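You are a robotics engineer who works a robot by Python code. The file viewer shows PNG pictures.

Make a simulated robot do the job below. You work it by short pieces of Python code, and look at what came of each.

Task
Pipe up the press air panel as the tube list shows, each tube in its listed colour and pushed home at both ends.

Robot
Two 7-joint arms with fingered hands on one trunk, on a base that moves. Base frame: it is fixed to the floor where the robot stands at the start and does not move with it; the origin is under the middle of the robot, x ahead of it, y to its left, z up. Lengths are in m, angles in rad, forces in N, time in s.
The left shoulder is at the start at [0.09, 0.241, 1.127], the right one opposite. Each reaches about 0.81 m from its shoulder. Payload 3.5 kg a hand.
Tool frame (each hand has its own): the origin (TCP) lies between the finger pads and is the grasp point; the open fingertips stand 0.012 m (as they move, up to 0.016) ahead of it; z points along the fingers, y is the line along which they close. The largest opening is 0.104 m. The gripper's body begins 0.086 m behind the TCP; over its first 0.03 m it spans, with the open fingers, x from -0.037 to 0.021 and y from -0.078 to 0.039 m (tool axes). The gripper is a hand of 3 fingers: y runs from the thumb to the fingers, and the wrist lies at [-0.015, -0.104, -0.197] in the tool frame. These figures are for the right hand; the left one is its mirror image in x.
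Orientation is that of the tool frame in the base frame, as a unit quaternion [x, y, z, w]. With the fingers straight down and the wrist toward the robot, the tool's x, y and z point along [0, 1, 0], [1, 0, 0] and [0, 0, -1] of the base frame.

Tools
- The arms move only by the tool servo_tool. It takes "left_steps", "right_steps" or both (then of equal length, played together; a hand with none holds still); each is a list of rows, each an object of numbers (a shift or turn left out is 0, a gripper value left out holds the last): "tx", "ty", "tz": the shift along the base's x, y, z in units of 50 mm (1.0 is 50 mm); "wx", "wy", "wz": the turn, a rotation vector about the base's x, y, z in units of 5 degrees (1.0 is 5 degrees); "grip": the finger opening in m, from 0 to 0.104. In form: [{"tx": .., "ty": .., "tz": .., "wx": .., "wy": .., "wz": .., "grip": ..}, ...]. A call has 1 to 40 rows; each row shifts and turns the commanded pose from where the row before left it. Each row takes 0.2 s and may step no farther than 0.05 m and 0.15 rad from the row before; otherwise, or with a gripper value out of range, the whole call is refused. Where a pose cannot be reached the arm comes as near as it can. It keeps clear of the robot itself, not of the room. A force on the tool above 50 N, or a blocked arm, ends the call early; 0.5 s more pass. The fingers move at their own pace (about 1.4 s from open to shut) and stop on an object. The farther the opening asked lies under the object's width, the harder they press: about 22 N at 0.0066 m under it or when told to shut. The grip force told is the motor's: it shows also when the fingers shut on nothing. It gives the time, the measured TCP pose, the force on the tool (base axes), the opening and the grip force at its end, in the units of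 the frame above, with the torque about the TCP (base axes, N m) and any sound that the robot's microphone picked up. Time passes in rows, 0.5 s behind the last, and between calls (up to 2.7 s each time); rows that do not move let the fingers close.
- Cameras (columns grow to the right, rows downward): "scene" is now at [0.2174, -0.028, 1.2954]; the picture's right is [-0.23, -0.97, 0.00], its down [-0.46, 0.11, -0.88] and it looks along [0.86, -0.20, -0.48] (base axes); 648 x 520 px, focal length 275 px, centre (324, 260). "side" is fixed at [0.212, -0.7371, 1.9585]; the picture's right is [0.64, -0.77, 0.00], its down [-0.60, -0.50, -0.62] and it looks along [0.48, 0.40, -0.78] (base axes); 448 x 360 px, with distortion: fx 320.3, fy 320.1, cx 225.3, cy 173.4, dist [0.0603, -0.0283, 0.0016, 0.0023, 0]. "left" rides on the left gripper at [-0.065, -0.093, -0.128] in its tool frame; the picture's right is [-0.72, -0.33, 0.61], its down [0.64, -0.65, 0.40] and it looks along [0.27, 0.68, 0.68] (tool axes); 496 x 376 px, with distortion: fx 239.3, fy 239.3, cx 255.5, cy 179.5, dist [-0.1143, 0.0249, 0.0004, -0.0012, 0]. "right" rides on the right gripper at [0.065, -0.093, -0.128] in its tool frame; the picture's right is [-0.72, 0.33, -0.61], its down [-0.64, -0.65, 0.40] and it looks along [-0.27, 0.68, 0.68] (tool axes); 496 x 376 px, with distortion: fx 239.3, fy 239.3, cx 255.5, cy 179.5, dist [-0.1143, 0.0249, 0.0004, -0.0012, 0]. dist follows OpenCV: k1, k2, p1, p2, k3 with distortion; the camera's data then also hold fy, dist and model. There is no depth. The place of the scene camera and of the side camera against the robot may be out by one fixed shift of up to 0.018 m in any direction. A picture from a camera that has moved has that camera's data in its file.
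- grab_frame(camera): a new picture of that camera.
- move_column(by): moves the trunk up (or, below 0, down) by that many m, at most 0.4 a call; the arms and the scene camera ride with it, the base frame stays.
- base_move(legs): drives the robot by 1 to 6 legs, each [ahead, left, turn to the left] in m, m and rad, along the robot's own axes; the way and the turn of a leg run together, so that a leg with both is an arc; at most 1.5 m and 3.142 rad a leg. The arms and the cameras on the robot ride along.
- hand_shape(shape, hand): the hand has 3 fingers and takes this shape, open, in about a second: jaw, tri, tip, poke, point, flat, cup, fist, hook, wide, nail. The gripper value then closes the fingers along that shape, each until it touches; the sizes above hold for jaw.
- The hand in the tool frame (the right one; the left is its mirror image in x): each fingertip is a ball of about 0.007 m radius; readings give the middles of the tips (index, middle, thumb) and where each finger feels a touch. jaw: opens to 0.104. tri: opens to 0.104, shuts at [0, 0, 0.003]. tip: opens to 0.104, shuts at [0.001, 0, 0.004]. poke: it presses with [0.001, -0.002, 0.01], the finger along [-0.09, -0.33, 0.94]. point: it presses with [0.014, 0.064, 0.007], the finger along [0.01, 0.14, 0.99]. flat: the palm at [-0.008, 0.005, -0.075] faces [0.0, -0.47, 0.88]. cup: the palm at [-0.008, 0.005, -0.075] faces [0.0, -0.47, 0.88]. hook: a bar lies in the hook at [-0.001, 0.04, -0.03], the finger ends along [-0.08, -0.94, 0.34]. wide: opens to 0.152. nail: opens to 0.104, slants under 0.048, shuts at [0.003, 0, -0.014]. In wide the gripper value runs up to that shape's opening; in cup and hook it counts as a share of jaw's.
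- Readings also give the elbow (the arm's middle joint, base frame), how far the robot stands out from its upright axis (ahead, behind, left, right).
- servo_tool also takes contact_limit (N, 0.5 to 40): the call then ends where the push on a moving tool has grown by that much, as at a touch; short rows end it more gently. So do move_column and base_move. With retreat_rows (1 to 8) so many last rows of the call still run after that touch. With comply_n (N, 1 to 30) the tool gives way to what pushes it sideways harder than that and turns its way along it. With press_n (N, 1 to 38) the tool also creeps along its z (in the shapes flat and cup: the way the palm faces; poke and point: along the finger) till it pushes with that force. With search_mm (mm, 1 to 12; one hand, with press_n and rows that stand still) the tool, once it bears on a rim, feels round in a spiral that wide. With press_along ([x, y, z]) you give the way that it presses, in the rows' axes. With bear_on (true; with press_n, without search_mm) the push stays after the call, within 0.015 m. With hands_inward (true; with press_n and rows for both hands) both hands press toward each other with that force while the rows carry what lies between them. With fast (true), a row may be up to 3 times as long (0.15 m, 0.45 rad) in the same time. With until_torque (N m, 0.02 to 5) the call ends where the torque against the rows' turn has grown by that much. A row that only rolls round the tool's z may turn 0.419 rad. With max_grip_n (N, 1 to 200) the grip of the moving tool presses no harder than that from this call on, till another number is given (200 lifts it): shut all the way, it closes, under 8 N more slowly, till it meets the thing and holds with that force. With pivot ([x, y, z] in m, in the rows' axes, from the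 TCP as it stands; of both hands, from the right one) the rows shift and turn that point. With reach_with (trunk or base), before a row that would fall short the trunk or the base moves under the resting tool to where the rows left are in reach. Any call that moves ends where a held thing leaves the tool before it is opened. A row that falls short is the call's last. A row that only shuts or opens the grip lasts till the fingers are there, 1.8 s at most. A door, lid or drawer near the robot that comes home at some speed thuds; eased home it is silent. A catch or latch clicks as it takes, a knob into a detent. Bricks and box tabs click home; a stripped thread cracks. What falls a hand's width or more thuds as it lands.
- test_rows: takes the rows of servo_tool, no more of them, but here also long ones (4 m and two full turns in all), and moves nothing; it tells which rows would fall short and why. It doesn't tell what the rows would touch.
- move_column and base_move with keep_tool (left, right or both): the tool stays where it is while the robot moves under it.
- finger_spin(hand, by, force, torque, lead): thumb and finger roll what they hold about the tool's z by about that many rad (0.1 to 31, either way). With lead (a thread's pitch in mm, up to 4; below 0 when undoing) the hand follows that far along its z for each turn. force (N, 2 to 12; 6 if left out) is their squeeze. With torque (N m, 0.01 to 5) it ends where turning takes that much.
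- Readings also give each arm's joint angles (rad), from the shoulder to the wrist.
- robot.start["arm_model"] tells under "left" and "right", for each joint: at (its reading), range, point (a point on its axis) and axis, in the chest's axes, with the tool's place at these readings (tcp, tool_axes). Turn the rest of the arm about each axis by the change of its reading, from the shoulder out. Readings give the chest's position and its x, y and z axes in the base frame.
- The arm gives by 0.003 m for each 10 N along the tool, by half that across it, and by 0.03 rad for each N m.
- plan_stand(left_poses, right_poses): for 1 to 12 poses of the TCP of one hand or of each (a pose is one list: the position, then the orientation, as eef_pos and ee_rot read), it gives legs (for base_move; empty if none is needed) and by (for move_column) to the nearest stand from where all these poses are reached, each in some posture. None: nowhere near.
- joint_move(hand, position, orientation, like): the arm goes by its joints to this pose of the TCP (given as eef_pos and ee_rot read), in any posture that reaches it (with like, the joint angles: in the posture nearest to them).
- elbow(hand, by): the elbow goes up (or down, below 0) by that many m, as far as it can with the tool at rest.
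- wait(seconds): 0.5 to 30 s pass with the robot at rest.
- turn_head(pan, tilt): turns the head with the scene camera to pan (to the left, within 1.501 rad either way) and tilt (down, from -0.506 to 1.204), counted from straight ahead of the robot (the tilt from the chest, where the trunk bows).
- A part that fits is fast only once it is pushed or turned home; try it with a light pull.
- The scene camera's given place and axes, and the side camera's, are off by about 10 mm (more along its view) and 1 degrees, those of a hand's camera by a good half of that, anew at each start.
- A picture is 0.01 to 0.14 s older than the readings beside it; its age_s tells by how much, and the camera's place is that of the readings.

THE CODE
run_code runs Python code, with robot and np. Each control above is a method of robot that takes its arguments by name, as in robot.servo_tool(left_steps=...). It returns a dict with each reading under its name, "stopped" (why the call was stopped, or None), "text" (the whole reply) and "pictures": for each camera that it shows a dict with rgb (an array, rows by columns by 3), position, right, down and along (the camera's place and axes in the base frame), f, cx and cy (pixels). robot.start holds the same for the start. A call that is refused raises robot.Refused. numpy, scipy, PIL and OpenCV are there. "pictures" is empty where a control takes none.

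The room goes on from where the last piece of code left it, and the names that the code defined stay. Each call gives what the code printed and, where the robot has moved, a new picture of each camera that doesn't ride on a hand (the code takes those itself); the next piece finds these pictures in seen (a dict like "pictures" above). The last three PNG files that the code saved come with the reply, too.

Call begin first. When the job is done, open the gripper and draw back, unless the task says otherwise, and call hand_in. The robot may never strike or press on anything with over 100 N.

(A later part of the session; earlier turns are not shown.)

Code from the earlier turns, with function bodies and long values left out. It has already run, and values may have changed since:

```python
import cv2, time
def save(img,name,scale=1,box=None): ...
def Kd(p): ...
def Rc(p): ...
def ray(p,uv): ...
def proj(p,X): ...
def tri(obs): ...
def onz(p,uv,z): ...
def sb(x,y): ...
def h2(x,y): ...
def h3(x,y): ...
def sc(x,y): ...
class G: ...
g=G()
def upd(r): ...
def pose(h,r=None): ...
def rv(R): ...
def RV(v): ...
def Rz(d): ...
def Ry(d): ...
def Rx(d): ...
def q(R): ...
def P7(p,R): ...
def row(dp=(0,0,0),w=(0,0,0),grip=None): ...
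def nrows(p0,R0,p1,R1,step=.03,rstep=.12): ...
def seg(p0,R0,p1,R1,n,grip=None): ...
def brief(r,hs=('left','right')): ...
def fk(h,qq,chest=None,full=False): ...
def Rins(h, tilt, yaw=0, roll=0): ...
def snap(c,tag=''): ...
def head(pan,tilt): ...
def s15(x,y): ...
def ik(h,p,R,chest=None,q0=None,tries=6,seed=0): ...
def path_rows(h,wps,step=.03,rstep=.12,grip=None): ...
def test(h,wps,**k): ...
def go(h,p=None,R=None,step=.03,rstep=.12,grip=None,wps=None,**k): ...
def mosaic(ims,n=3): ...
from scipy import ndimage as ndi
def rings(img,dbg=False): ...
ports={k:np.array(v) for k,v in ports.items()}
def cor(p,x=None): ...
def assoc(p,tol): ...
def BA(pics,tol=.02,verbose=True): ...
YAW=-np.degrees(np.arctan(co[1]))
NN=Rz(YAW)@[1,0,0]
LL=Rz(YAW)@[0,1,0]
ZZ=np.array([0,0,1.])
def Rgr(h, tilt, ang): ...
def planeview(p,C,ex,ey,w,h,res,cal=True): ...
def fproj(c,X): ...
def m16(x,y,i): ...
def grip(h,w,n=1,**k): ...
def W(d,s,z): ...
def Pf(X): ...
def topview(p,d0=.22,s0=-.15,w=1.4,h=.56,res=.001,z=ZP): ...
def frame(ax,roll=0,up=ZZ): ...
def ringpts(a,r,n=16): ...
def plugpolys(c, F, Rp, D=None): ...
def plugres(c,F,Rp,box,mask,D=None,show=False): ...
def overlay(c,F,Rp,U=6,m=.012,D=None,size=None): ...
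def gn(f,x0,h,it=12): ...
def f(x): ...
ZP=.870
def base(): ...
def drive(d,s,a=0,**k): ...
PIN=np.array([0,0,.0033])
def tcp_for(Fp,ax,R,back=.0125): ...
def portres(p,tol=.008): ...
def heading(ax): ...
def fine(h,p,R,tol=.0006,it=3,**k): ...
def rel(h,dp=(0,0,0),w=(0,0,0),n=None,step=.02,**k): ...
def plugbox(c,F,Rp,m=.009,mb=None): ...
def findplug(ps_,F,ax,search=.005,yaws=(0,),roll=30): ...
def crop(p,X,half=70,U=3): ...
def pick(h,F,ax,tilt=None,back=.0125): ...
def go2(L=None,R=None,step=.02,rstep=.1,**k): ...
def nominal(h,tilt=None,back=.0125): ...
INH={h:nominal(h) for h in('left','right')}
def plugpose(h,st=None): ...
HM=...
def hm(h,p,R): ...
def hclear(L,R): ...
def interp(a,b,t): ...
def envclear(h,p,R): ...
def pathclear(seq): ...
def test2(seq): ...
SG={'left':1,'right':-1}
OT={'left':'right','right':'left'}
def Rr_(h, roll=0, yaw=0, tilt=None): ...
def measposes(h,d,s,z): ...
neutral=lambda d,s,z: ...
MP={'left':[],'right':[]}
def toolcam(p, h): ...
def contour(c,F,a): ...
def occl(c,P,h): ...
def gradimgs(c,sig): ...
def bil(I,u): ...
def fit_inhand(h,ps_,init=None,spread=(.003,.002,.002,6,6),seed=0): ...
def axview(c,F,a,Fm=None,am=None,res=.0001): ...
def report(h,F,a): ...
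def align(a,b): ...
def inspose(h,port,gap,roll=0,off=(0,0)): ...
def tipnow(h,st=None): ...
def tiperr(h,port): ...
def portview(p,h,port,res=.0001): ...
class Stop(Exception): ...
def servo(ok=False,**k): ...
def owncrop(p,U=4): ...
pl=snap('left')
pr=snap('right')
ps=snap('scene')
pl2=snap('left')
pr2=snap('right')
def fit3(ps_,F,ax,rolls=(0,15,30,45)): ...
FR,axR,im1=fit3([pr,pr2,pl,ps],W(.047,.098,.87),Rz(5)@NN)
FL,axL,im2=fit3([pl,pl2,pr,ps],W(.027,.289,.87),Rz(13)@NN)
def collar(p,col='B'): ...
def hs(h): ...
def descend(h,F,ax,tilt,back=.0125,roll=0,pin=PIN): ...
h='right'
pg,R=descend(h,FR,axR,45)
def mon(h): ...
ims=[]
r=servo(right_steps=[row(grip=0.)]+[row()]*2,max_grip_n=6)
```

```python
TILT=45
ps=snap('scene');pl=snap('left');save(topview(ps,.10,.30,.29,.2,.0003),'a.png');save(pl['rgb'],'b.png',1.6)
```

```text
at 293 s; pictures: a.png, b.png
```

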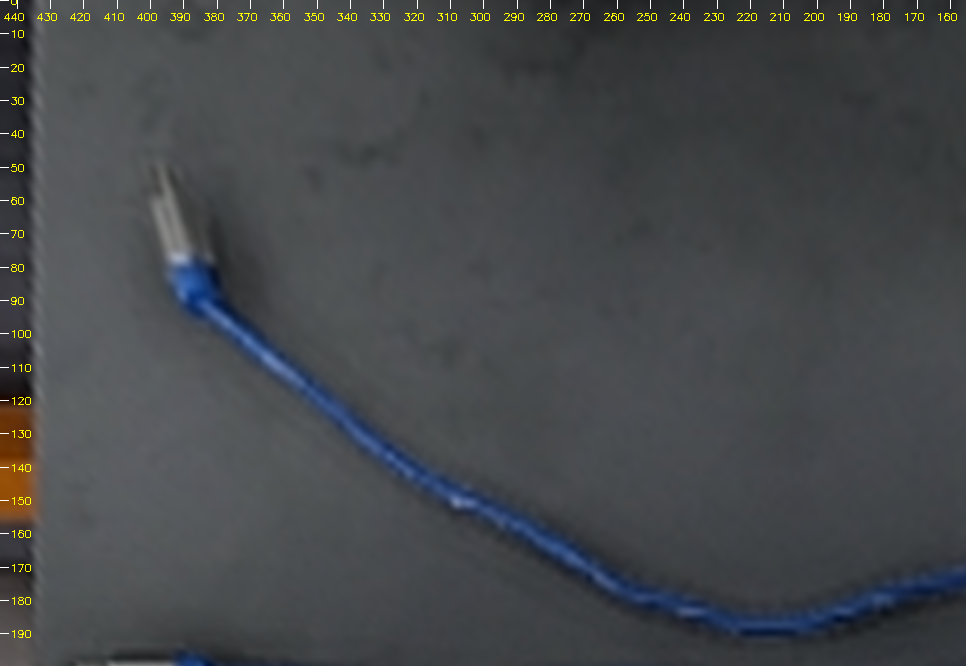

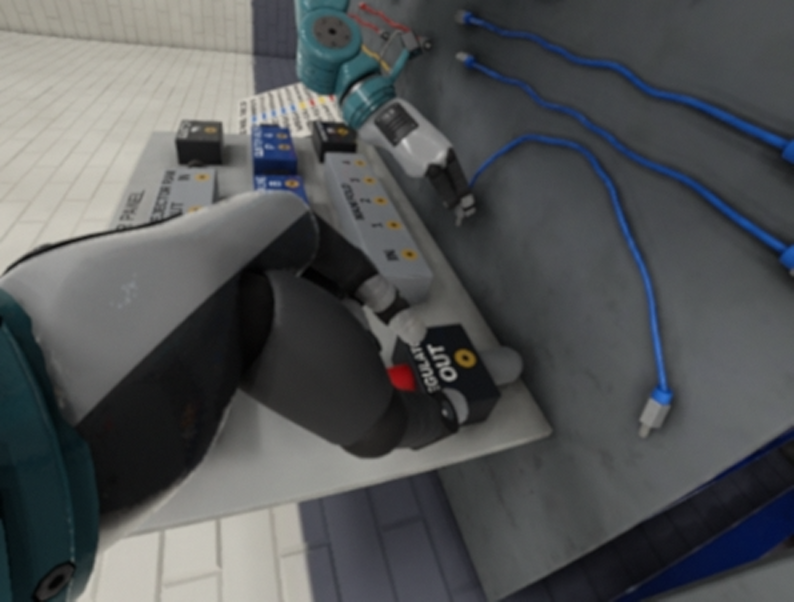

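```python
X,e=tri([(cor(g.pics[6]),s15(299,376)),(cor(g.pics[4]),s15(46,197)),(cor(g.pics[10]),(83,399)),(cor(ps),(110,506))]);print(Pf(X),e)
X,e=tri([(cor(g.pics[6]),s15(494,239)),(cor(g.pics[10]),(217,251)),(cor(ps),(234,249))]);print(Pf(X),e)
```

```text
[0.3635 0.4826 0.8609] [0.006, 0.0048, 0.0103, 0.0048]
[-0.3091  0.4829  0.8746] [0.0008, 0.0111, 0.0111]
at 293 s; pictures: none, as the robot has not moved
```

```python
def findplug(ps_,F,ax,search=.005,yaws=(0,),rolls=(10,30,50)):
    cs=[cor(p) for p in ps_];Rp=frame(ax,30);bs=[plugbox(c,F,Rp,.005+search) for c in cs]
    gr=np.arange(-search,search+1e-6,.0025)
    best=min(((sum(np.sum(plugres(c,F+NN*i+LL*j,frame(Rz(y)@ax,30),*b)**2) for c,b in zip(cs,bs)),i,j,y) for i in gr for j in gr for y in yaws))
    F=F+NN*best[1]+LL*best[2];ax=Rz(best[3])@ax;Rp=frame(ax,30);bs=[plugbox(c,F,Rp,.005,.001) for c in cs];n=len(cs)
    def f(x):
        return np.concatenate([plugres(c,np.r_[x[2+2*i:4+2*i],F[2]],frame(Rz(x[0])@ax,x[1]),*b) for i,(c,b) in enumerate(zip(cs,bs))])
    x,e=min((gn(f,np.r_[0,ro,np.tile(F[:2],n)],[1,3]+[.0003]*(2*n)) for ro in rolls),key=lambda t:t[1])
    Fs=[np.r_[x[2+2*i:4+2*i],F[2]] for i in range(n)];ax=Rz(x[0])@ax
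    print('plug',[Pf(F_)[:2] for F_ in Fs],'yaw',round(heading(ax)-YAW,1),'roll',round(x[1]),'e',round(e,1))
    return Fs[0],ax,np.hstack([overlay(c,F_,frame(ax,x[1]),size=360) for c,F_ in zip(cs,Fs)])
def hover(h,F,ax,back=.0125,up=.04):
    R=Rins(h,TILT,heading(ax));return tcp_for(F,ax,R,back)+[0,0,up],R
def take(h,F,ax,back=.0125,force=8,lift=.012):
    R=Rins(h,TILT,heading(ax));pg=tcp_for(F,ax,R,back)
    p0,R0=pose(h);mid=np.r_[pg[:2],pg[2]+.025]
    n=nrows(p0,R0,mid,R,.012,.08)
    servo(**{h+'_steps':seg(p0,R0,mid,R,n)+[row([0,0,-.007])]*2})
    e=pg+[0,0,.011]-pose(h)[0]
    r=servo(**{h+'_steps':[row(e*[.5,.5,1])]+[row([0,0,-.0033])]*3+[row([0,0,-.001])]*8},contact_limit=2)
    dz=pose(h)[0][2]-pg[2]
    print('touch at',((pose(h)[0]-pg)*1000).round(1),bool(r['stopped']),r.get(h+'_touch'),r[h+'_ft_force'],r[h+'_gripper_width'])
    if dz>.001 or not r['stopped']: raise Stop('touch height unexpected')
    ims.append(owncrop(snap(h)))
    servo(**{h+'_steps':[row([0,0,.0003]),row(grip=0.),row()]},max_grip_n=force);hs(h);mon(h)
    rel(h,[0,0,lift],step=.004);mon(h)
    if g.st[h+'_gripper_width']<.008: raise Stop('no plug in hand')
h='left';ims=[]
F,ax,im=findplug([pl,ps],W(.058,.394,ZP),Rz(15)@NN,.0025)
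go(h,*hover(h,F,ax),grip=.03);p=snap(h);F,ax,im2=findplug([p],F,ax,.005);save(np.hstack([im,im2]),'a.png')
take(h,F,ax);save(mosaic(ims,3),'b.png')
```

```text
plug [array([0.0614, 0.3946]), array([0.0636, 0.3934])] yaw 18.4 roll -12 e 10.8
plug [array([0.0613, 0.3961])] yaw 22.1 roll 38 e 14.2
touch at [-0.4 -0.9 -1.2] True [None, None, [-0.0031, -0.0264, 0.0118]] [0.7, 0.6, 0.8] 0.0309
left t 299.3 dsz [0.0752 0.3891 0.8716] F [-0.16, 0.15, 0.34] w 0.0126 gf 1.0 touch [[-0.002, 0.0134, 0.0107], None, [-0.0001, -0.0098, 0.0032]]
  t 299.3 collar [271.19 219.03] gf 1.0 w 0.0126 [[-0.002, 0.0134, 0.0107], None, [-0.0001, -0.0098, 0.0032]]
  t 300.2 collar [271.53 219.19] gf 3.6 w 0.0126 [[-0.0007, 0.006, 0.0038], None, [-0.0009, -0.0094, 0.0017]]
at 300 s; pictures: scene, side, a.png, b.png
```

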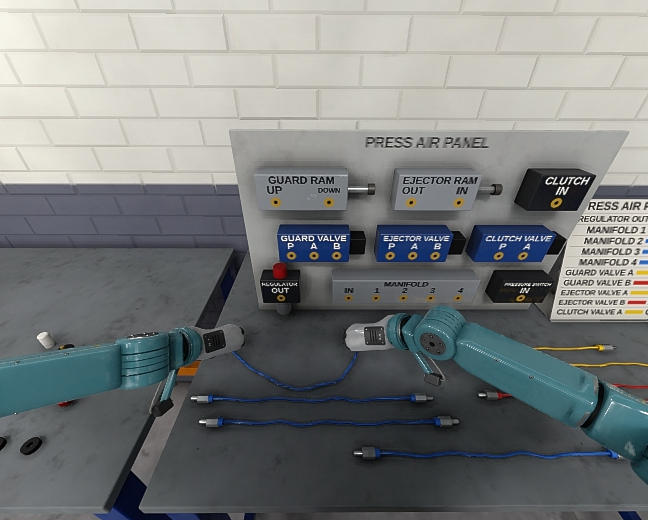

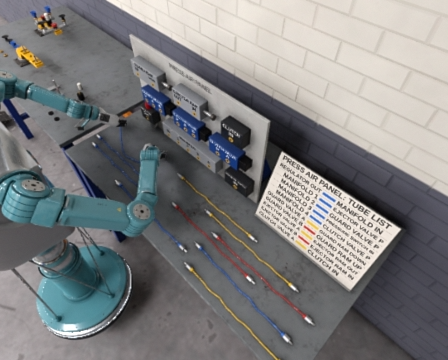

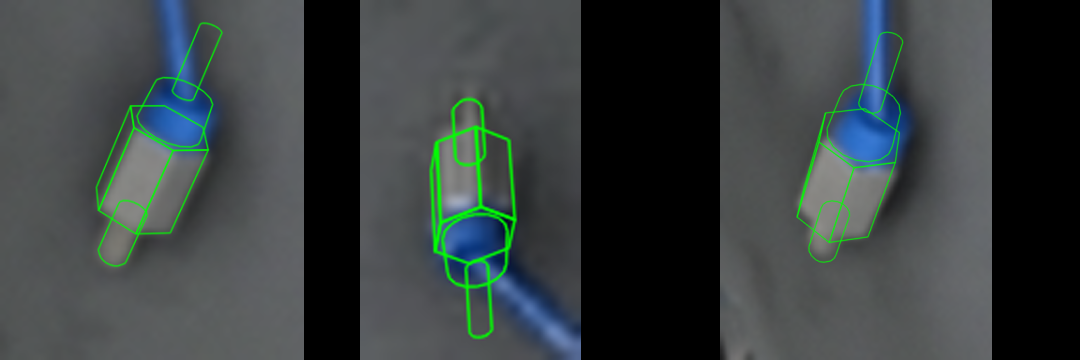

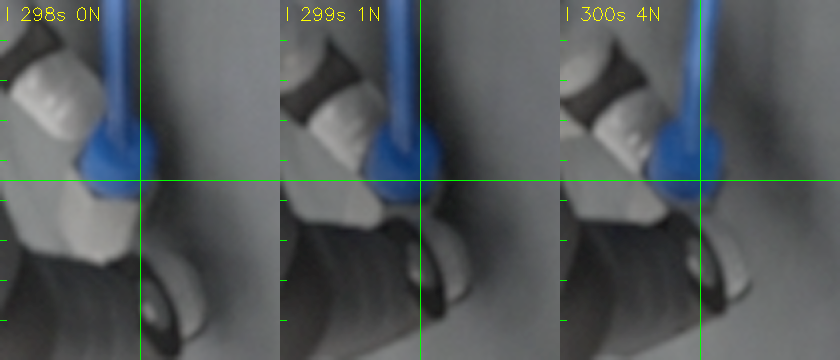

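```python
def measure(d,s,z,order=('left','right'),rolls=(0,60)):
    out=[]
    for h in order:
        v=OT[h];sg=SG[h];ps_=[]
        for k,ro in enumerate(rolls if h==order[0] else rolls[::-1]):
            T={v:(W(d,s-sg*.045,z),Rr_(v,45)),h:(W(d+.09,s+sg*.04,z-.01),Rr_(h,ro))}
            pc=pathclear([(T['left'],T['right'])])[0]
            if pc[0]<.02 or pc[1]<.03 or pc[2]<.005: raise Stop('path not clear %s'%pc)
            go2(T['left'],T['right'],step=.025,rstep=.13);ps_.append(snap(v))
        MP[h]=ps_
    for h in order:
        INH[h]=nominal(h);F,a,cs=fit_inhand(h,MP[h]);report(h,F,a);INH[h]=(F,a,INH[h][2]);out+=[axview(c,F,a,F,a) for c in cs]
        own=snap(h);out.append(axview(toolcam(own,h),F,a,F,a));g.own[h]=own
    return mosaic(out,3)
g.own={}
go2(L=(W(.12,.30,.96),Rr_('left',10)),R=(W(.10,.09,.97),Rr_('right',10)))
im=measure(.09,.17,1.03);save(im,'a.png');hs('left');hs('right')
```

```text
left tip vs nominal (fwd,left,up) mm [ 2.9  0.2 -1.9] yaw -2.2 pitch up -1.5
right tip vs nominal (fwd,left,up) mm [3.6 2.8 2.3] yaw 2.3 pitch up 4.5
left t 310.1 dsz [0.088  0.2161 1.0306] F [-0.7, 0.0, 0.3] w 0.0123 gf 3.3 touch [[-0.0002, 0.0073, 0.0042], None, [-0.0013, -0.0085, 0.0025]]
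right t 310.1 dsz [0.181  0.1306 1.0205] F [0.0, 0.4, 0.3] w 0.0106 gf 2.6 touch [[0.0001, 0.0079, 0.0036], None, [0.0, -0.0072, 0.0032]]
at 310 s; pictures: scene, side, a.png
```

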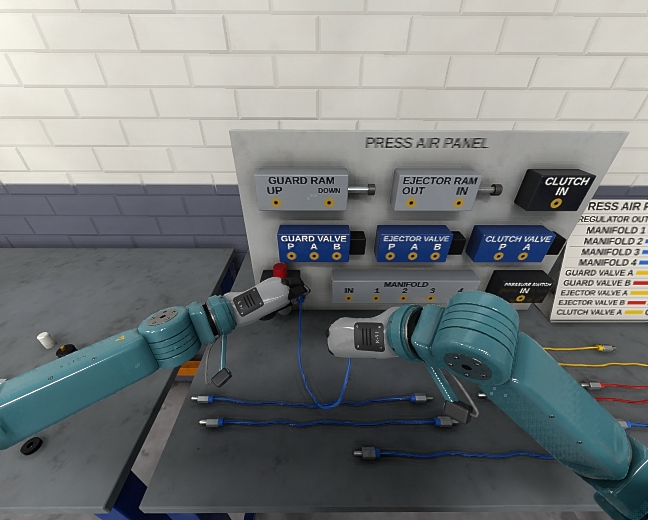

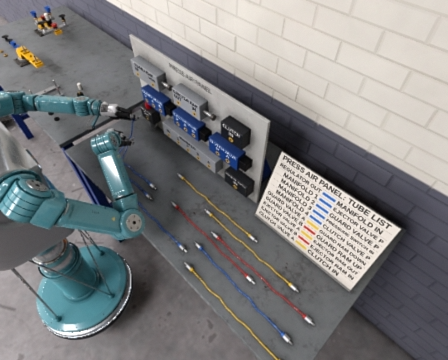

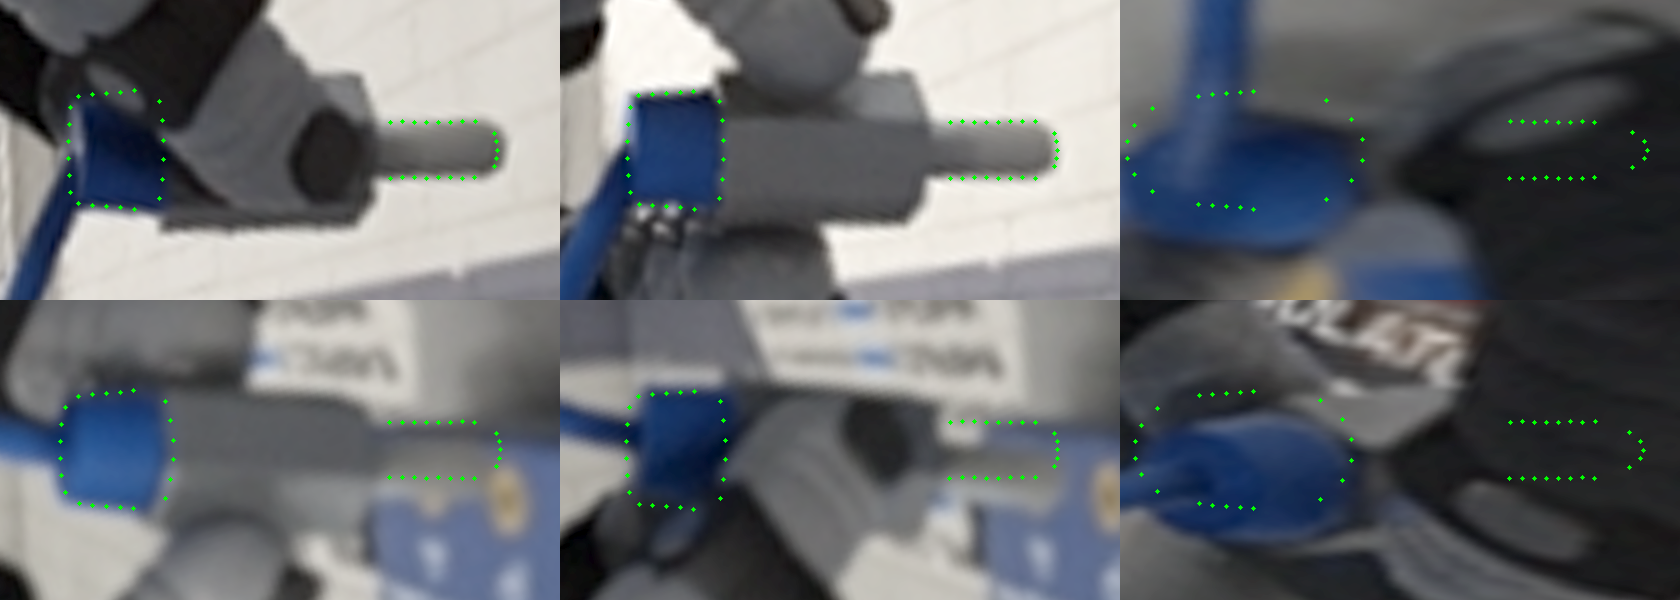

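```python
ims=[]
mon('left');mon('right')
r=servo(left_steps=[row(grip=0.)]+[row()]*2,right_steps=[row(grip=0.)]+[row()]*2,max_grip_n=200);mon('left');mon('right')
def measure(d,s,z,order=('left','right'),rolls=(0,60),vroll=55,vyaw=12):
    out=[]
    for h in order:
        v=OT[h];sg=SG[h];ps_=[]
        Rv=Rr_(v,vroll,vyaw);pv=W(d,s-sg*.045,z)
        rel_=np.array([.097*(1 if v=='right' else -1),.045,-.022])
        ph=pv+Rv@rel_
        for k,ro in enumerate(rolls if h==order[0] else rolls[::-1]):
            T={v:(pv,Rv),h:(ph,Rr_(h,ro,0))}
            pc=pathclear([(T['left'],T['right'])])[0]
            if pc[0]<.02 or pc[1]<.03 or pc[2]<.005: raise Stop('path not clear %s'%pc)
            go2(T['left'],T['right'],step=.025,rstep=.13);ps_.append(snap(v))
        MP[h]=ps_;g.own[h]=snap(h)
    for h in order:
        INH[h]=nominal(h);F,a,cs=fit_inhand(h,MP[h]);report(h,F,a);INH[h]=(F,a,INH[h][2]);out+=[axview(c,F,a,F,a) for c in cs]
        out.append(axview(toolcam(g.own[h],h),F,a,F,a))
    return mosaic(out,3)
im=measure(.10,.17,1.05,order=('right','left'));save(im,'a.png');mon('left');mon('right');save(mosaic(ims,6),'b.png')
save(mosaic([p['rgb'] for h in MP for p in MP[h]],2),'c.png',1.2)
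```

```text
t 310.1 collar [270.59 218.76] gf 3.3 w 0.0123 [[-0.0002, 0.0073, 0.0042], None, [-0.0013, -0.0085, 0.0025]]
  t 310.1 collar [245.54 215.23] gf 2.6 w 0.0106 [[0.0001, 0.0079, 0.0036], None, [0.0, -0.0072, 0.0032]]
  t 311.0 collar [270.12 218.44] gf 9.5 w 0.0115 [[-0.0014, 0.0063, 0.0047], None, [-0.0012, -0.0087, 0.002]]
  t 311.0 collar [245.37 214.95] gf 10.0 w 0.0084 [[0.0009, 0.0091, 0.005], None, [0.0001, -0.0076, 0.003]]
Traceback (most recent call last):
  File "code43", line 22, in <module>
    im=measure(.10,.17,1.05,order=('right','left'));save(im,'a.png');mon('left');mon('right');save(mosaic(ims,6),'b.png')
  File "code43", line 15, in measure
    if pc[0]<.02 or pc[1]<.03 or pc[2]<.005: raise Stop('path not clear %s'%pc)
                                             ^^^^^^^^^^^^^^^^^^^^^^^^^^^^^^^^^^
Stop: path not clear [0.016 0.087 0.101 0.109]
at 314 s; pictures: scene, side
```

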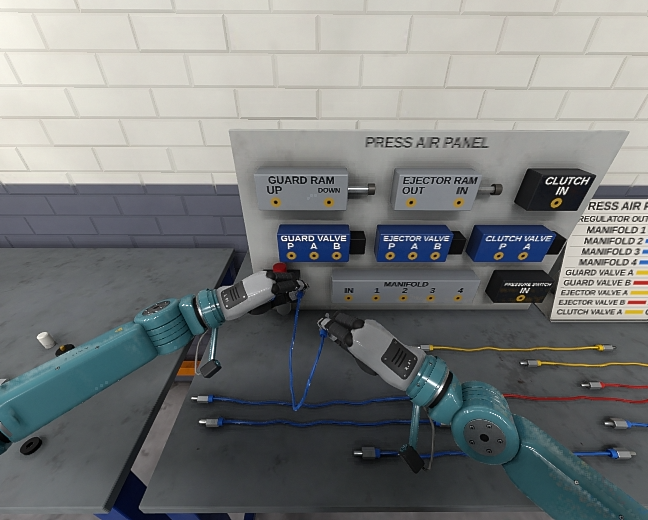

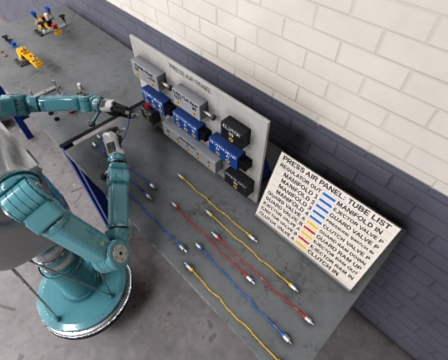

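```python
h='right';INH[h]=nominal(h);F,a,cs=fit_inhand(h,MP[h]);report(h,F,a);INH[h]=(F,a,INH[h][2])
save(np.hstack([axview(c,F,a,F,a) for c in cs]+[axview(toolcam(g.own[h],h),F,a,F,a)]),'a.png')
save(mosaic([p['rgb'] for p in MP[h]],2),'c.png',1.5);mon('right');mon('left');save(mosaic(ims,6),'b.png')
```

```text
right tip vs nominal (fwd,left,up) mm [2.7 2.3 3. ] yaw 1.6 pitch up 9.7
  t 314.4 collar [244.45 216.53] gf 10.2 w 0.0083 [[0.0014, 0.0092, 0.0052], None, [0.0, -0.0074, 0.0049]]
  t 314.4 collar [281.18 215.45] gf 9.9 w 0.0115 [[-0.001, 0.0072, 0.0043], None, [-0.0015, -0.0091, 0.0016]]
at 315 s; pictures: a.png, c.png, b.png
```

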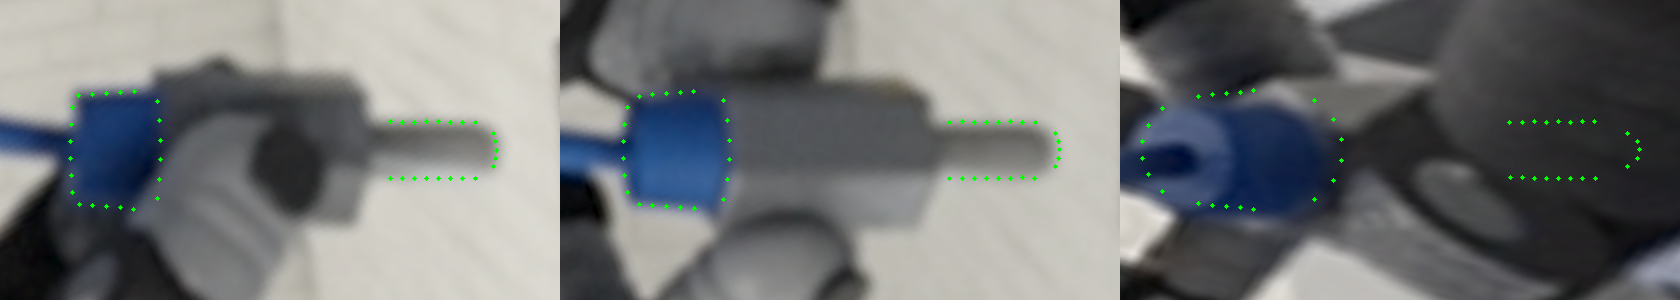

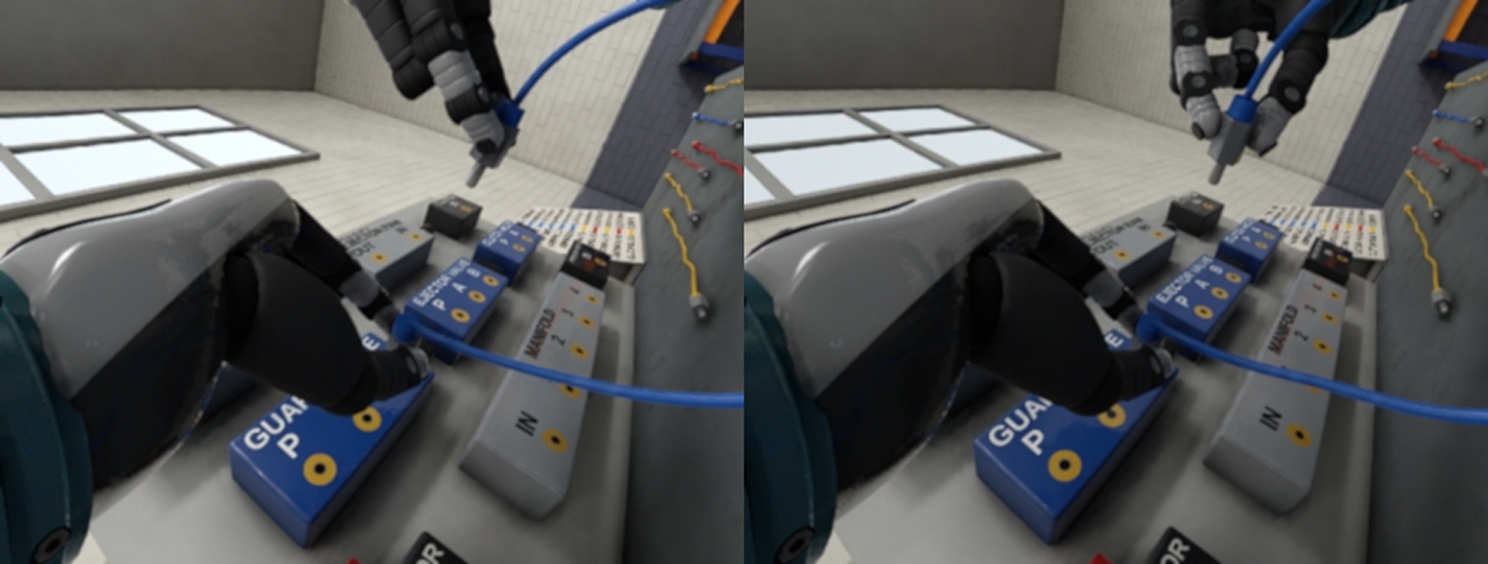

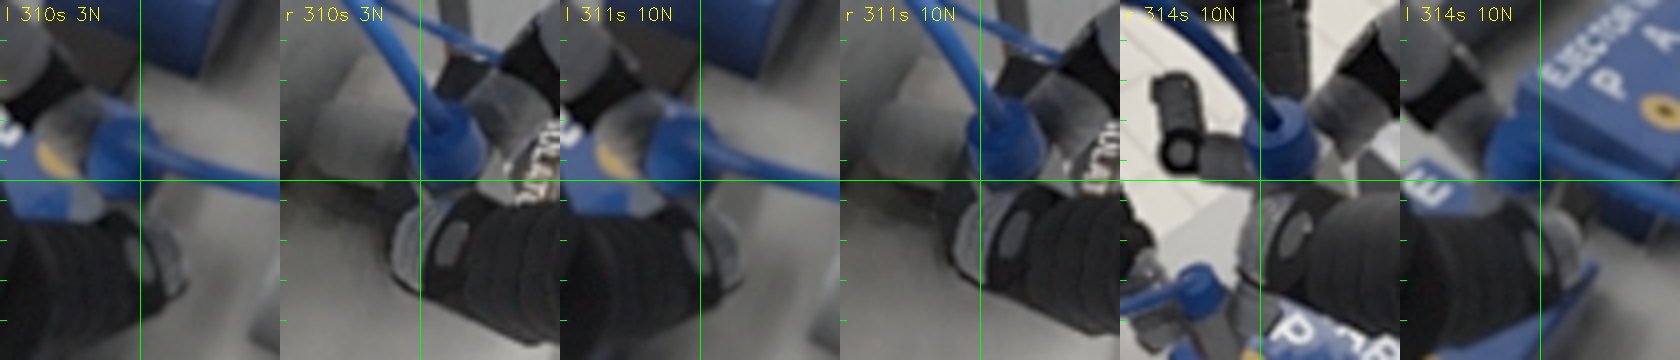

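```python
CT={}
for h in SG:
    p=[p for p in g.pics if p['cam']==h][-1];c=toolcam(p,h);CT[h]=(c['position'],Rc(c),c)
def camat(h,p,R):
    c=dict(CT[h][2]);c['position']=p+R@CT[h][0];c['right'],c['down'],c['along']=(R@CT[h][1]).T;return c
def losclear(o,X,h,p,R,skip=()):
    S=hm(h,p,R);d=X-o;L=np.linalg.norm(d);d=d/L;t=np.clip((S-o)@d,0,L);v=np.linalg.norm(o+t[:,None]*d-S,axis=1)-HM[:,3]
    for i in skip:v[i]=1
    return v.min()
def viewsearch(h,hp,port,n=6000,elev=(-15,25),seed=0,dmin=.045,zmin=.03):
    v=OT[h];rng=np.random.default_rng(seed);P=ports[port];out=[]
    for _ in range(n):
        ro,ya=rng.uniform(-10,60),rng.uniform(0,55);d,s,z=rng.uniform(dmin,.12),rng.uniform(.04,.16),rng.uniform(-.04,.1)
        R=Rr_(v,ro,ya);p=P-NN*d+LL*SG[v]*s+ZZ*z;c=camat(v,p,R);o=c['position'];w=o-P;D=np.linalg.norm(w)
        el=np.degrees(np.arctan2(w[2],abs(w@LL)));az=np.degrees(np.arcsin(-w@NN/D))
        if not elev[0]<el<elev[1] or az<14:continue
        u=fproj(c,P)[0]
        if not(30<u[0]<466 and 30<u[1]<346):continue
        e=envclear(v,p,R)
        if e[0]<.035 or e[1]<zmin:continue
        T={v:(p,R),h:hp}
        hc=hclear(T['left'],T['right'])
        if hc<.025:continue
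        l1=min(losclear(o,X,v,p,R,(14,15,16,17)) for X in(P,P-NN*.03));l2=losclear(o,P-NN*.008,h,*hp)
        if l1<.008 or l2<.002:continue
        out.append((D,ro,ya,d,s,z,el,az,hc,l1,l2))
    out.sort();return np.array(out)
hp=inspose('right','MIN',.005)
for el in((-15,15),(15,35),(35,60)):
    o=viewsearch('right',hp,'MIN',elev=el);print(el,len(o));print(o[:4].round(3))
```

```text
(-15, 15) 465
[[ 0.256 59.078  6.268  0.045  0.081  0.098 14.463 41.894  0.037  0.041  0.003]
 [ 0.264 52.461  3.833  0.047  0.092  0.03  -2.781 42.02   0.033  0.023  0.003]
 [ 0.27  56.101 19.169  0.059  0.087  0.063  4.508 35.717  0.025  0.024  0.006]
 [ 0.272 48.871  7.056  0.057  0.091  0.048  3.825 41.402  0.029  0.023  0.003]]
(15, 35) 379
[[ 0.276 52.413 10.855  0.064  0.084  0.096 15.555 40.559  0.031  0.035  0.003]
 [ 0.283 47.483  6.654  0.058  0.093  0.1   18.316 40.121  0.041  0.037  0.003]
 [ 0.285 18.755 49.008  0.116  0.073  0.057 17.425 26.984  0.034  0.016  0.009]
 [ 0.286 -4.14  51.138  0.116  0.068  0.051 25.503 28.146  0.029  0.014  0.009]]
(35, 60) 2
[[ 0.311 -8.357 23.8    0.059  0.092  0.094 35.446 29.114  0.026  0.014  0.009]
 [ 0.319 -0.742 13.236  0.073  0.093  0.099 35.553 35.546  0.028  0.017  0.004]]
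at 315 s; pictures: none, as the robot has not moved
```

```python
def viewpose(h,port,ro=50,ya=15,d=.062,s=.10,z=.06):
    v=OT[h];return ports[port]-NN*d+LL*SG[v]*s+ZZ*z,Rr_(v,ro,ya)
def both(h,hp,vp): return (hp,vp) if h=='left' else (vp,hp)
def run(seq,minc=.018,**k):
    pc=pathclear(seq)
    if pc[:,0].min()<minc or pc[:,1].min()<.012 or pc[:,2].min()<.004 or pc[:,3].max()>.36: raise Stop('path not clear\n%s'%pc)
    for s_ in seq:go2(*s_,**k)
h='right';port='MIN'
seq=[both(h,(W(.15,.10,1.0),Rr_(h,20)),viewpose(h,port,z=.08,s=.12)),both(h,inspose(h,port,.015),viewpose(h,port))]
print(pathclear(seq),test2(seq));run(seq,step=.025,rstep=.13)
p0,R0=pose(h);p1,R1=inspose(h,port,.004);servo(right_steps=seg(p0,R0,p1,R1,3)+[row()],contact_limit=3);print(tiperr(h,port));hs(h)
ims=[];pv=snap('left');mon(h);print(portres(pv))
save(np.hstack([pv['rgb'],g.pics[-1]['rgb']]),'a.png',1.6);save(np.hstack([portview(pv,h,port),axview(toolcam(g.pics[-1],h),*INH[h][:2],*INH[h][:2]).repeat(1,0)[np.linspace(0,299,340).astype(int)]]),'b.png',1.4)
```

```text
[[0.067 0.05  0.086 0.161]
 [0.038 0.035 0.066 0.116]] every row is in reach
left  (6 rows)
(array([ 3.4,  1.3, -1.2]), array([0.2, 0.1]))
right t 319.3 dsz [0.0339 0.1135 0.9463] F [-0.6, -0.9, 0.0] w 0.0101 gf 9.8 touch [[0.0016, 0.0085, 0.0051], None, [0.0021, -0.0073, 0.0037]]
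  t 319.3 collar [243.62 213.31] gf 9.8 w 0.0101 [[0.0016, 0.0085, 0.0051], None, [0.0021, -0.0073, 0.0037]]
(2, array([-1.9,  0.1]), array([1.7, 0. ]))
at 319 s; pictures: scene, side, a.png, b.png
```

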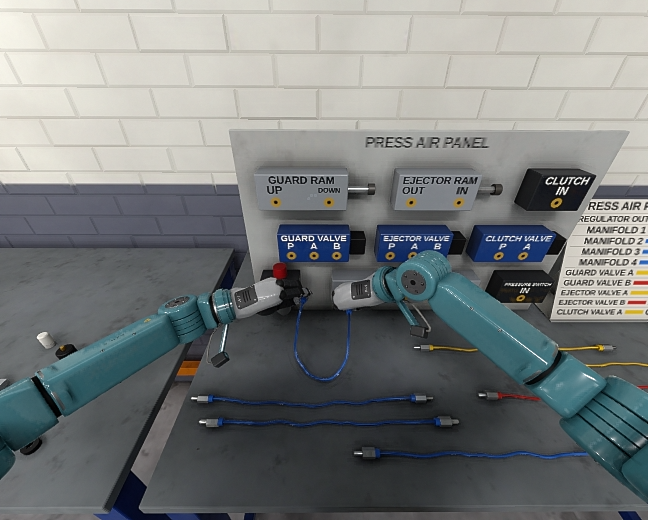

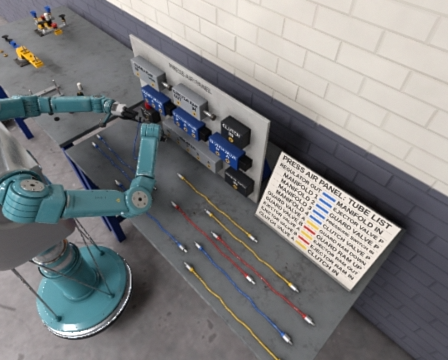

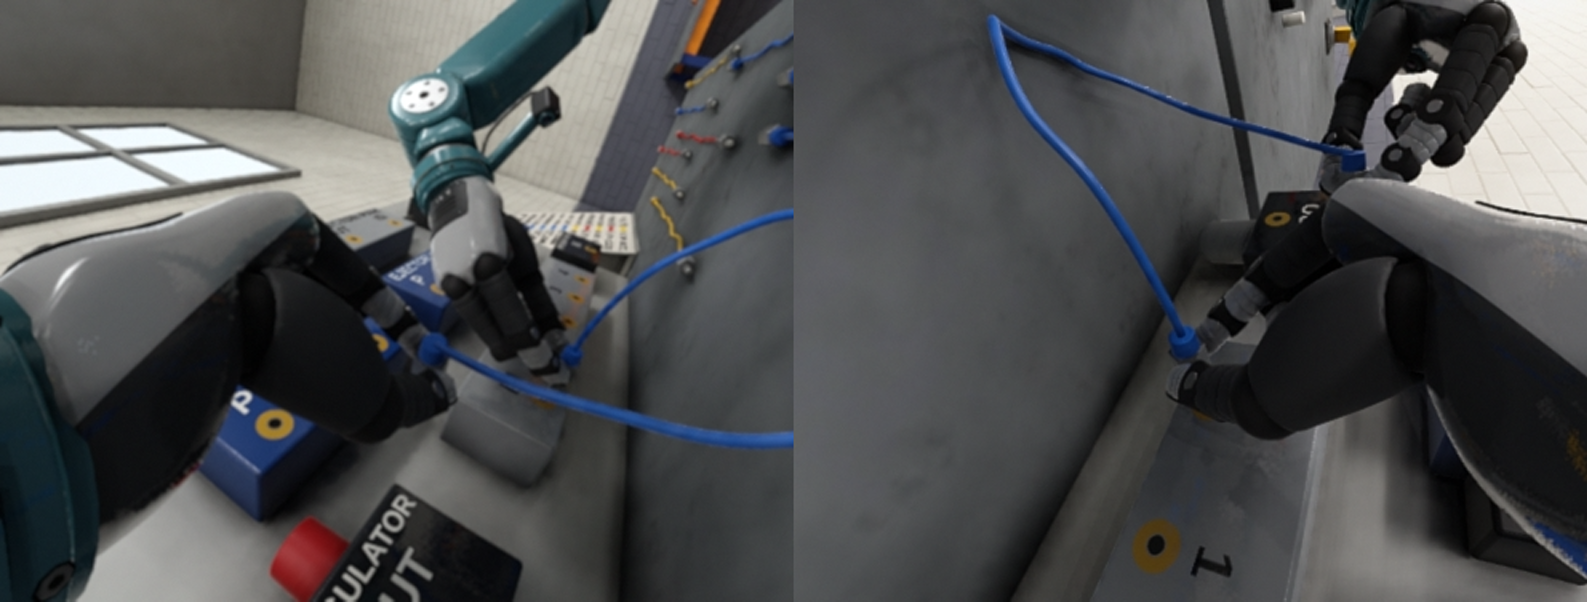

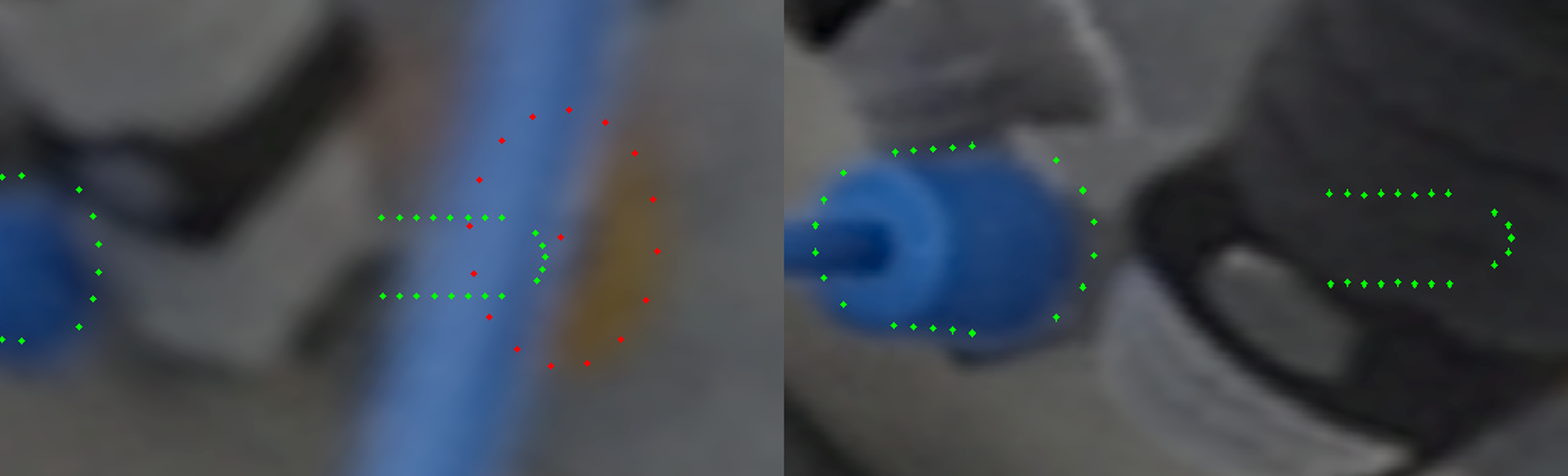

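```python
seq=[both(h,None,viewpose(h,port,ro=45,ya=32,d=.088,s=.095,z=.055))];print(pathclear(seq));run(seq,step=.025,rstep=.13)
pv=snap('left');mon(h);print(portres(pv),tiperr(h,port))
save(pv['rgb'],'a.png',1.6);save(portview(pv,h,port),'b.png',1.4)
```

```text
[[0.031 0.023 0.066 0.121]]
  t 320.4 collar [243.51 213.26] gf 9.5 w 0.0101 [[0.0014, 0.0085, 0.0044], None, [0.0028, -0.007, 0.0042]]
(2, array([-1.1,  0.8]), array([0.1, 0. ])) (array([ 3.7,  1.2, -1.1]), array([0.2, 0.1]))
at 320 s; pictures: scene, side, a.png, b.png
```

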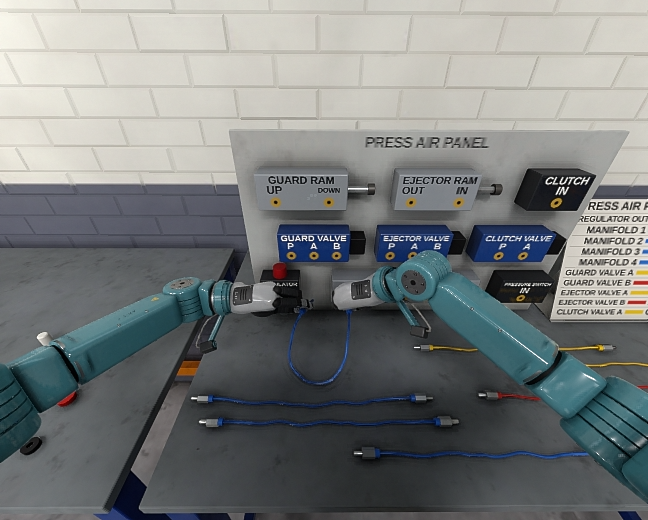

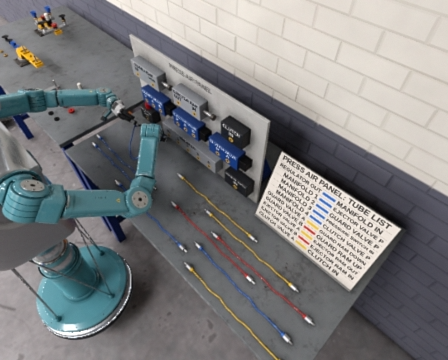

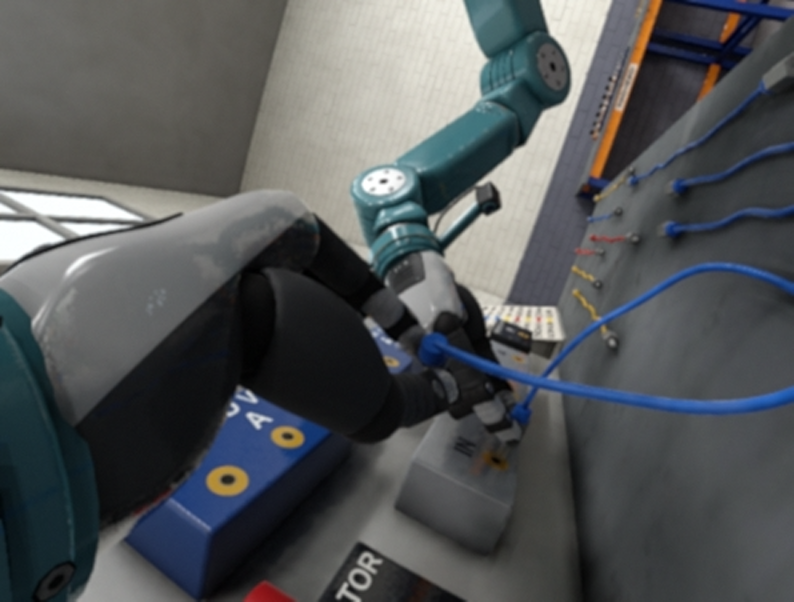

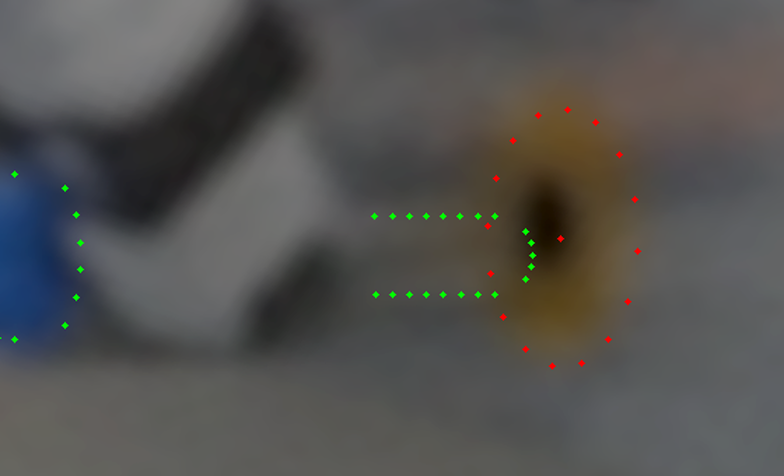

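```python
def fN(h):
    f=np.array(g.st.get(h+'_mean force',g.st[h+'_ft_force']));return np.array([-f@NN,f@LL,f[2]]).round(1)
e,_=tiperr(h,port)
r=servo(right_steps=[row(-.8*(LL*e[1]+ZZ*e[2])/1000),row()]+[row(NN*.001)]*19,contact_limit=3);print(r['stopped'],tiperr(h,port),fN(h));hs(h);ims=[];mon(h)
pv=snap('left');save(portview(pv,h,port),'b.png',1.4)
```

```text
stopped in row 13 (right hand): the force on the tool changed by as much as was asked; the commanded pose now lies on the row's line, as far along as the tool got (array([-5.9,  0.7,  1.1]), array([0. , 0.3])) [ 0.1  0.6 -0.2]
right t 323.4 dsz [0.0246 0.113  0.9486] F [0.0, 0.6, -0.2] w 0.0088 gf 17.8 touch None
  t 323.4 collar None gf 17.8 w 0.0088 None
at 324 s; pictures: scene, side, b.png
```

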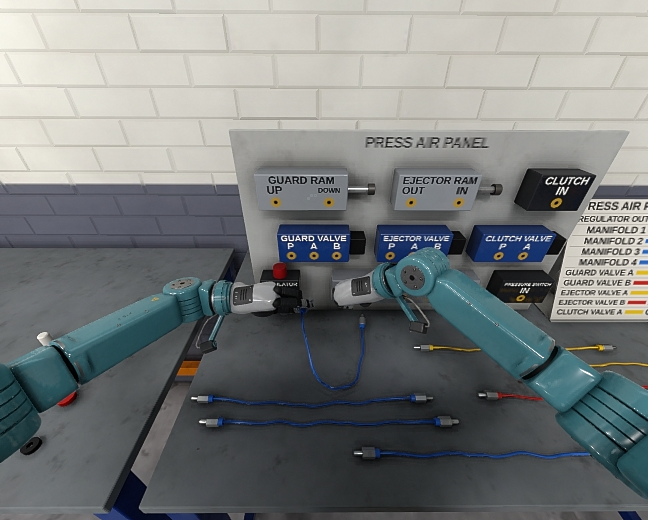

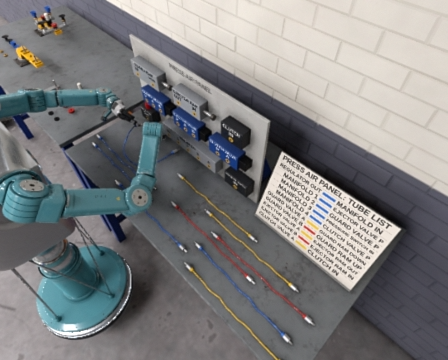

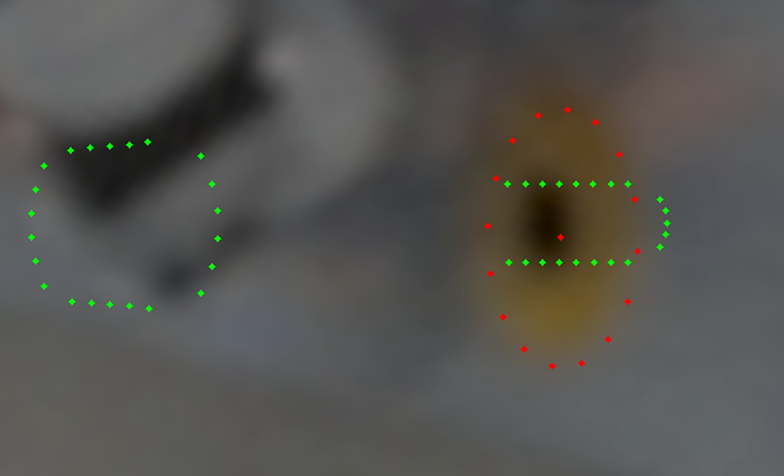

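```python
g.mishaps.append('B1 right plug left the pinch at MANIFOLD IN, fell 8 cm on bench (t=323)')
rel('right',-NN*.05+ZZ*.02)
def viewsearch2(h,hp,port,n=30000,elev=(-15,25),seed=0,zmin=.03,keep=6):
    v=OT[h];rng=np.random.default_rng(seed);P=ports[port];out=[];sx=1 if v=='right' else -1
    for _ in range(n):
        ro,ya,ti=rng.uniform(-40,70),rng.uniform(-30,90),rng.uniform(0,90)
        R=Rr_(v,ro,ya,ti);D=rng.uniform(.12,.24);el=np.radians(rng.uniform(*elev));az=np.radians(rng.uniform(15,40))
        o=P+D*(-NN*np.sin(az)+np.cos(az)*(LL*SG[v]*np.cos(el)+ZZ*np.sin(el)));p=o-R@CT[v][0]
        cc=(R@CT[v][1]).T@(P-o)
        if cc[2]<0 or abs(cc[0]/cc[2])>.92 or abs(cc[1]/cc[2])>.62:continue
        e=envclear(v,p,R)
        if e[0]<.02 or e[1]<zmin:continue
        T={v:(p,R),h:hp};hc=hclear(T['left'],T['right'])
        if hc<.02:continue
        l1=min(losclear(o,X,v,p,R,(14,15,16,17)) for X in(P,P-NN*.03));l2=losclear(o,P-NN*.008,h,*hp)
        if l1<.008 or l2<.002:continue
        out.append((D,ro,ya,ti,*(Pf(p)-Pf(P)),np.degrees(el),np.degrees(az),hc,l1,l2))
    out.sort();return np.array(out)[:keep]
hp=inspose('left','REG',.005)
for el in((-15,15),(15,40),(40,65)):
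    o=viewsearch2('left',hp,'REG',elev=el);print(el,len(o));print(o.round(3))
hs('left')
```

```text
(-15, 15) 6
[[ 0.192 34.856 36.014 71.35   0.037 -0.023  0.105 13.752 34.612  0.021  0.05   0.005]
 [ 0.206 31.601 50.212 83.728  0.052 -0.052  0.106  5.534 27.129  0.022  0.053  0.008]
 [ 0.214 24.678 48.231 84.898  0.044 -0.061  0.108  7.044 22.678  0.029  0.054  0.01 ]
 [ 0.217 44.391 37.731 74.796  0.056 -0.053  0.104  7.045 37.995  0.024  0.049  0.003]
 [ 0.22  44.598 36.891 81.517  0.037 -0.079  0.084 -3.153 33.043  0.035  0.048  0.006]
 [ 0.222 63.044 25.693 56.947  0.042 -0.064  0.068 -2.136 39.393  0.02   0.034  0.003]]
(15, 40) 6
[[ 0.198 26.426 31.819 74.945  0.046 -0.017  0.122 21.214 38.357  0.026  0.056  0.003]
 [ 0.203 20.018 39.39  57.752  0.049  0.01   0.123 35.433 28.556  0.02   0.054  0.01 ]
 [ 0.203 27.019 24.641 55.948  0.035 -0.006  0.106 29.236 36.571  0.023  0.046  0.005]
 [ 0.207 19.862 39.552 57.868  0.046  0.006  0.128 36.13  26.961  0.027  0.055  0.011]
 [ 0.208 21.911 34.446 61.389  0.047 -0.005  0.118 30.13  32.357  0.022  0.052  0.008]
 [ 0.21  34.511 29.395 63.88   0.05  -0.017  0.122 24.956 39.069  0.025  0.052  0.002]]
(40, 65) 6
[[ 0.218 12.914 25.886 53.308  0.041  0.018  0.13  46.762 33.808  0.022  0.053  0.003]
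 [ 0.226 14.074 32.609 50.178  0.039  0.007  0.135 44.403 26.288  0.035  0.053  0.01 ]
 [ 0.227 35.26   9.937 30.491  0.036 -0.     0.122 44.025 34.619  0.032  0.042  0.004]
 [ 0.231 19.193 20.6   52.426  0.04  -0.004  0.135 43.043 34.912  0.04   0.052  0.004]
 [ 0.233  8.016 29.107 39.619  0.043  0.017  0.123 51.848 26.843  0.022  0.046  0.008]
 [ 0.236 16.797 22.706 49.419  0.036 -0.004  0.137 44.639 31.014  0.044  0.051  0.006]]
left t 326.7 dsz [0.087  0.2096 0.9974] F [0.4, -0.7, -1.4] w 0.0115 gf 9.9 touch [[-0.0005, 0.0073, 0.0047], None, [-0.0002, -0.0096, 0.002]]
at 327 s; pictures: scene, side
```

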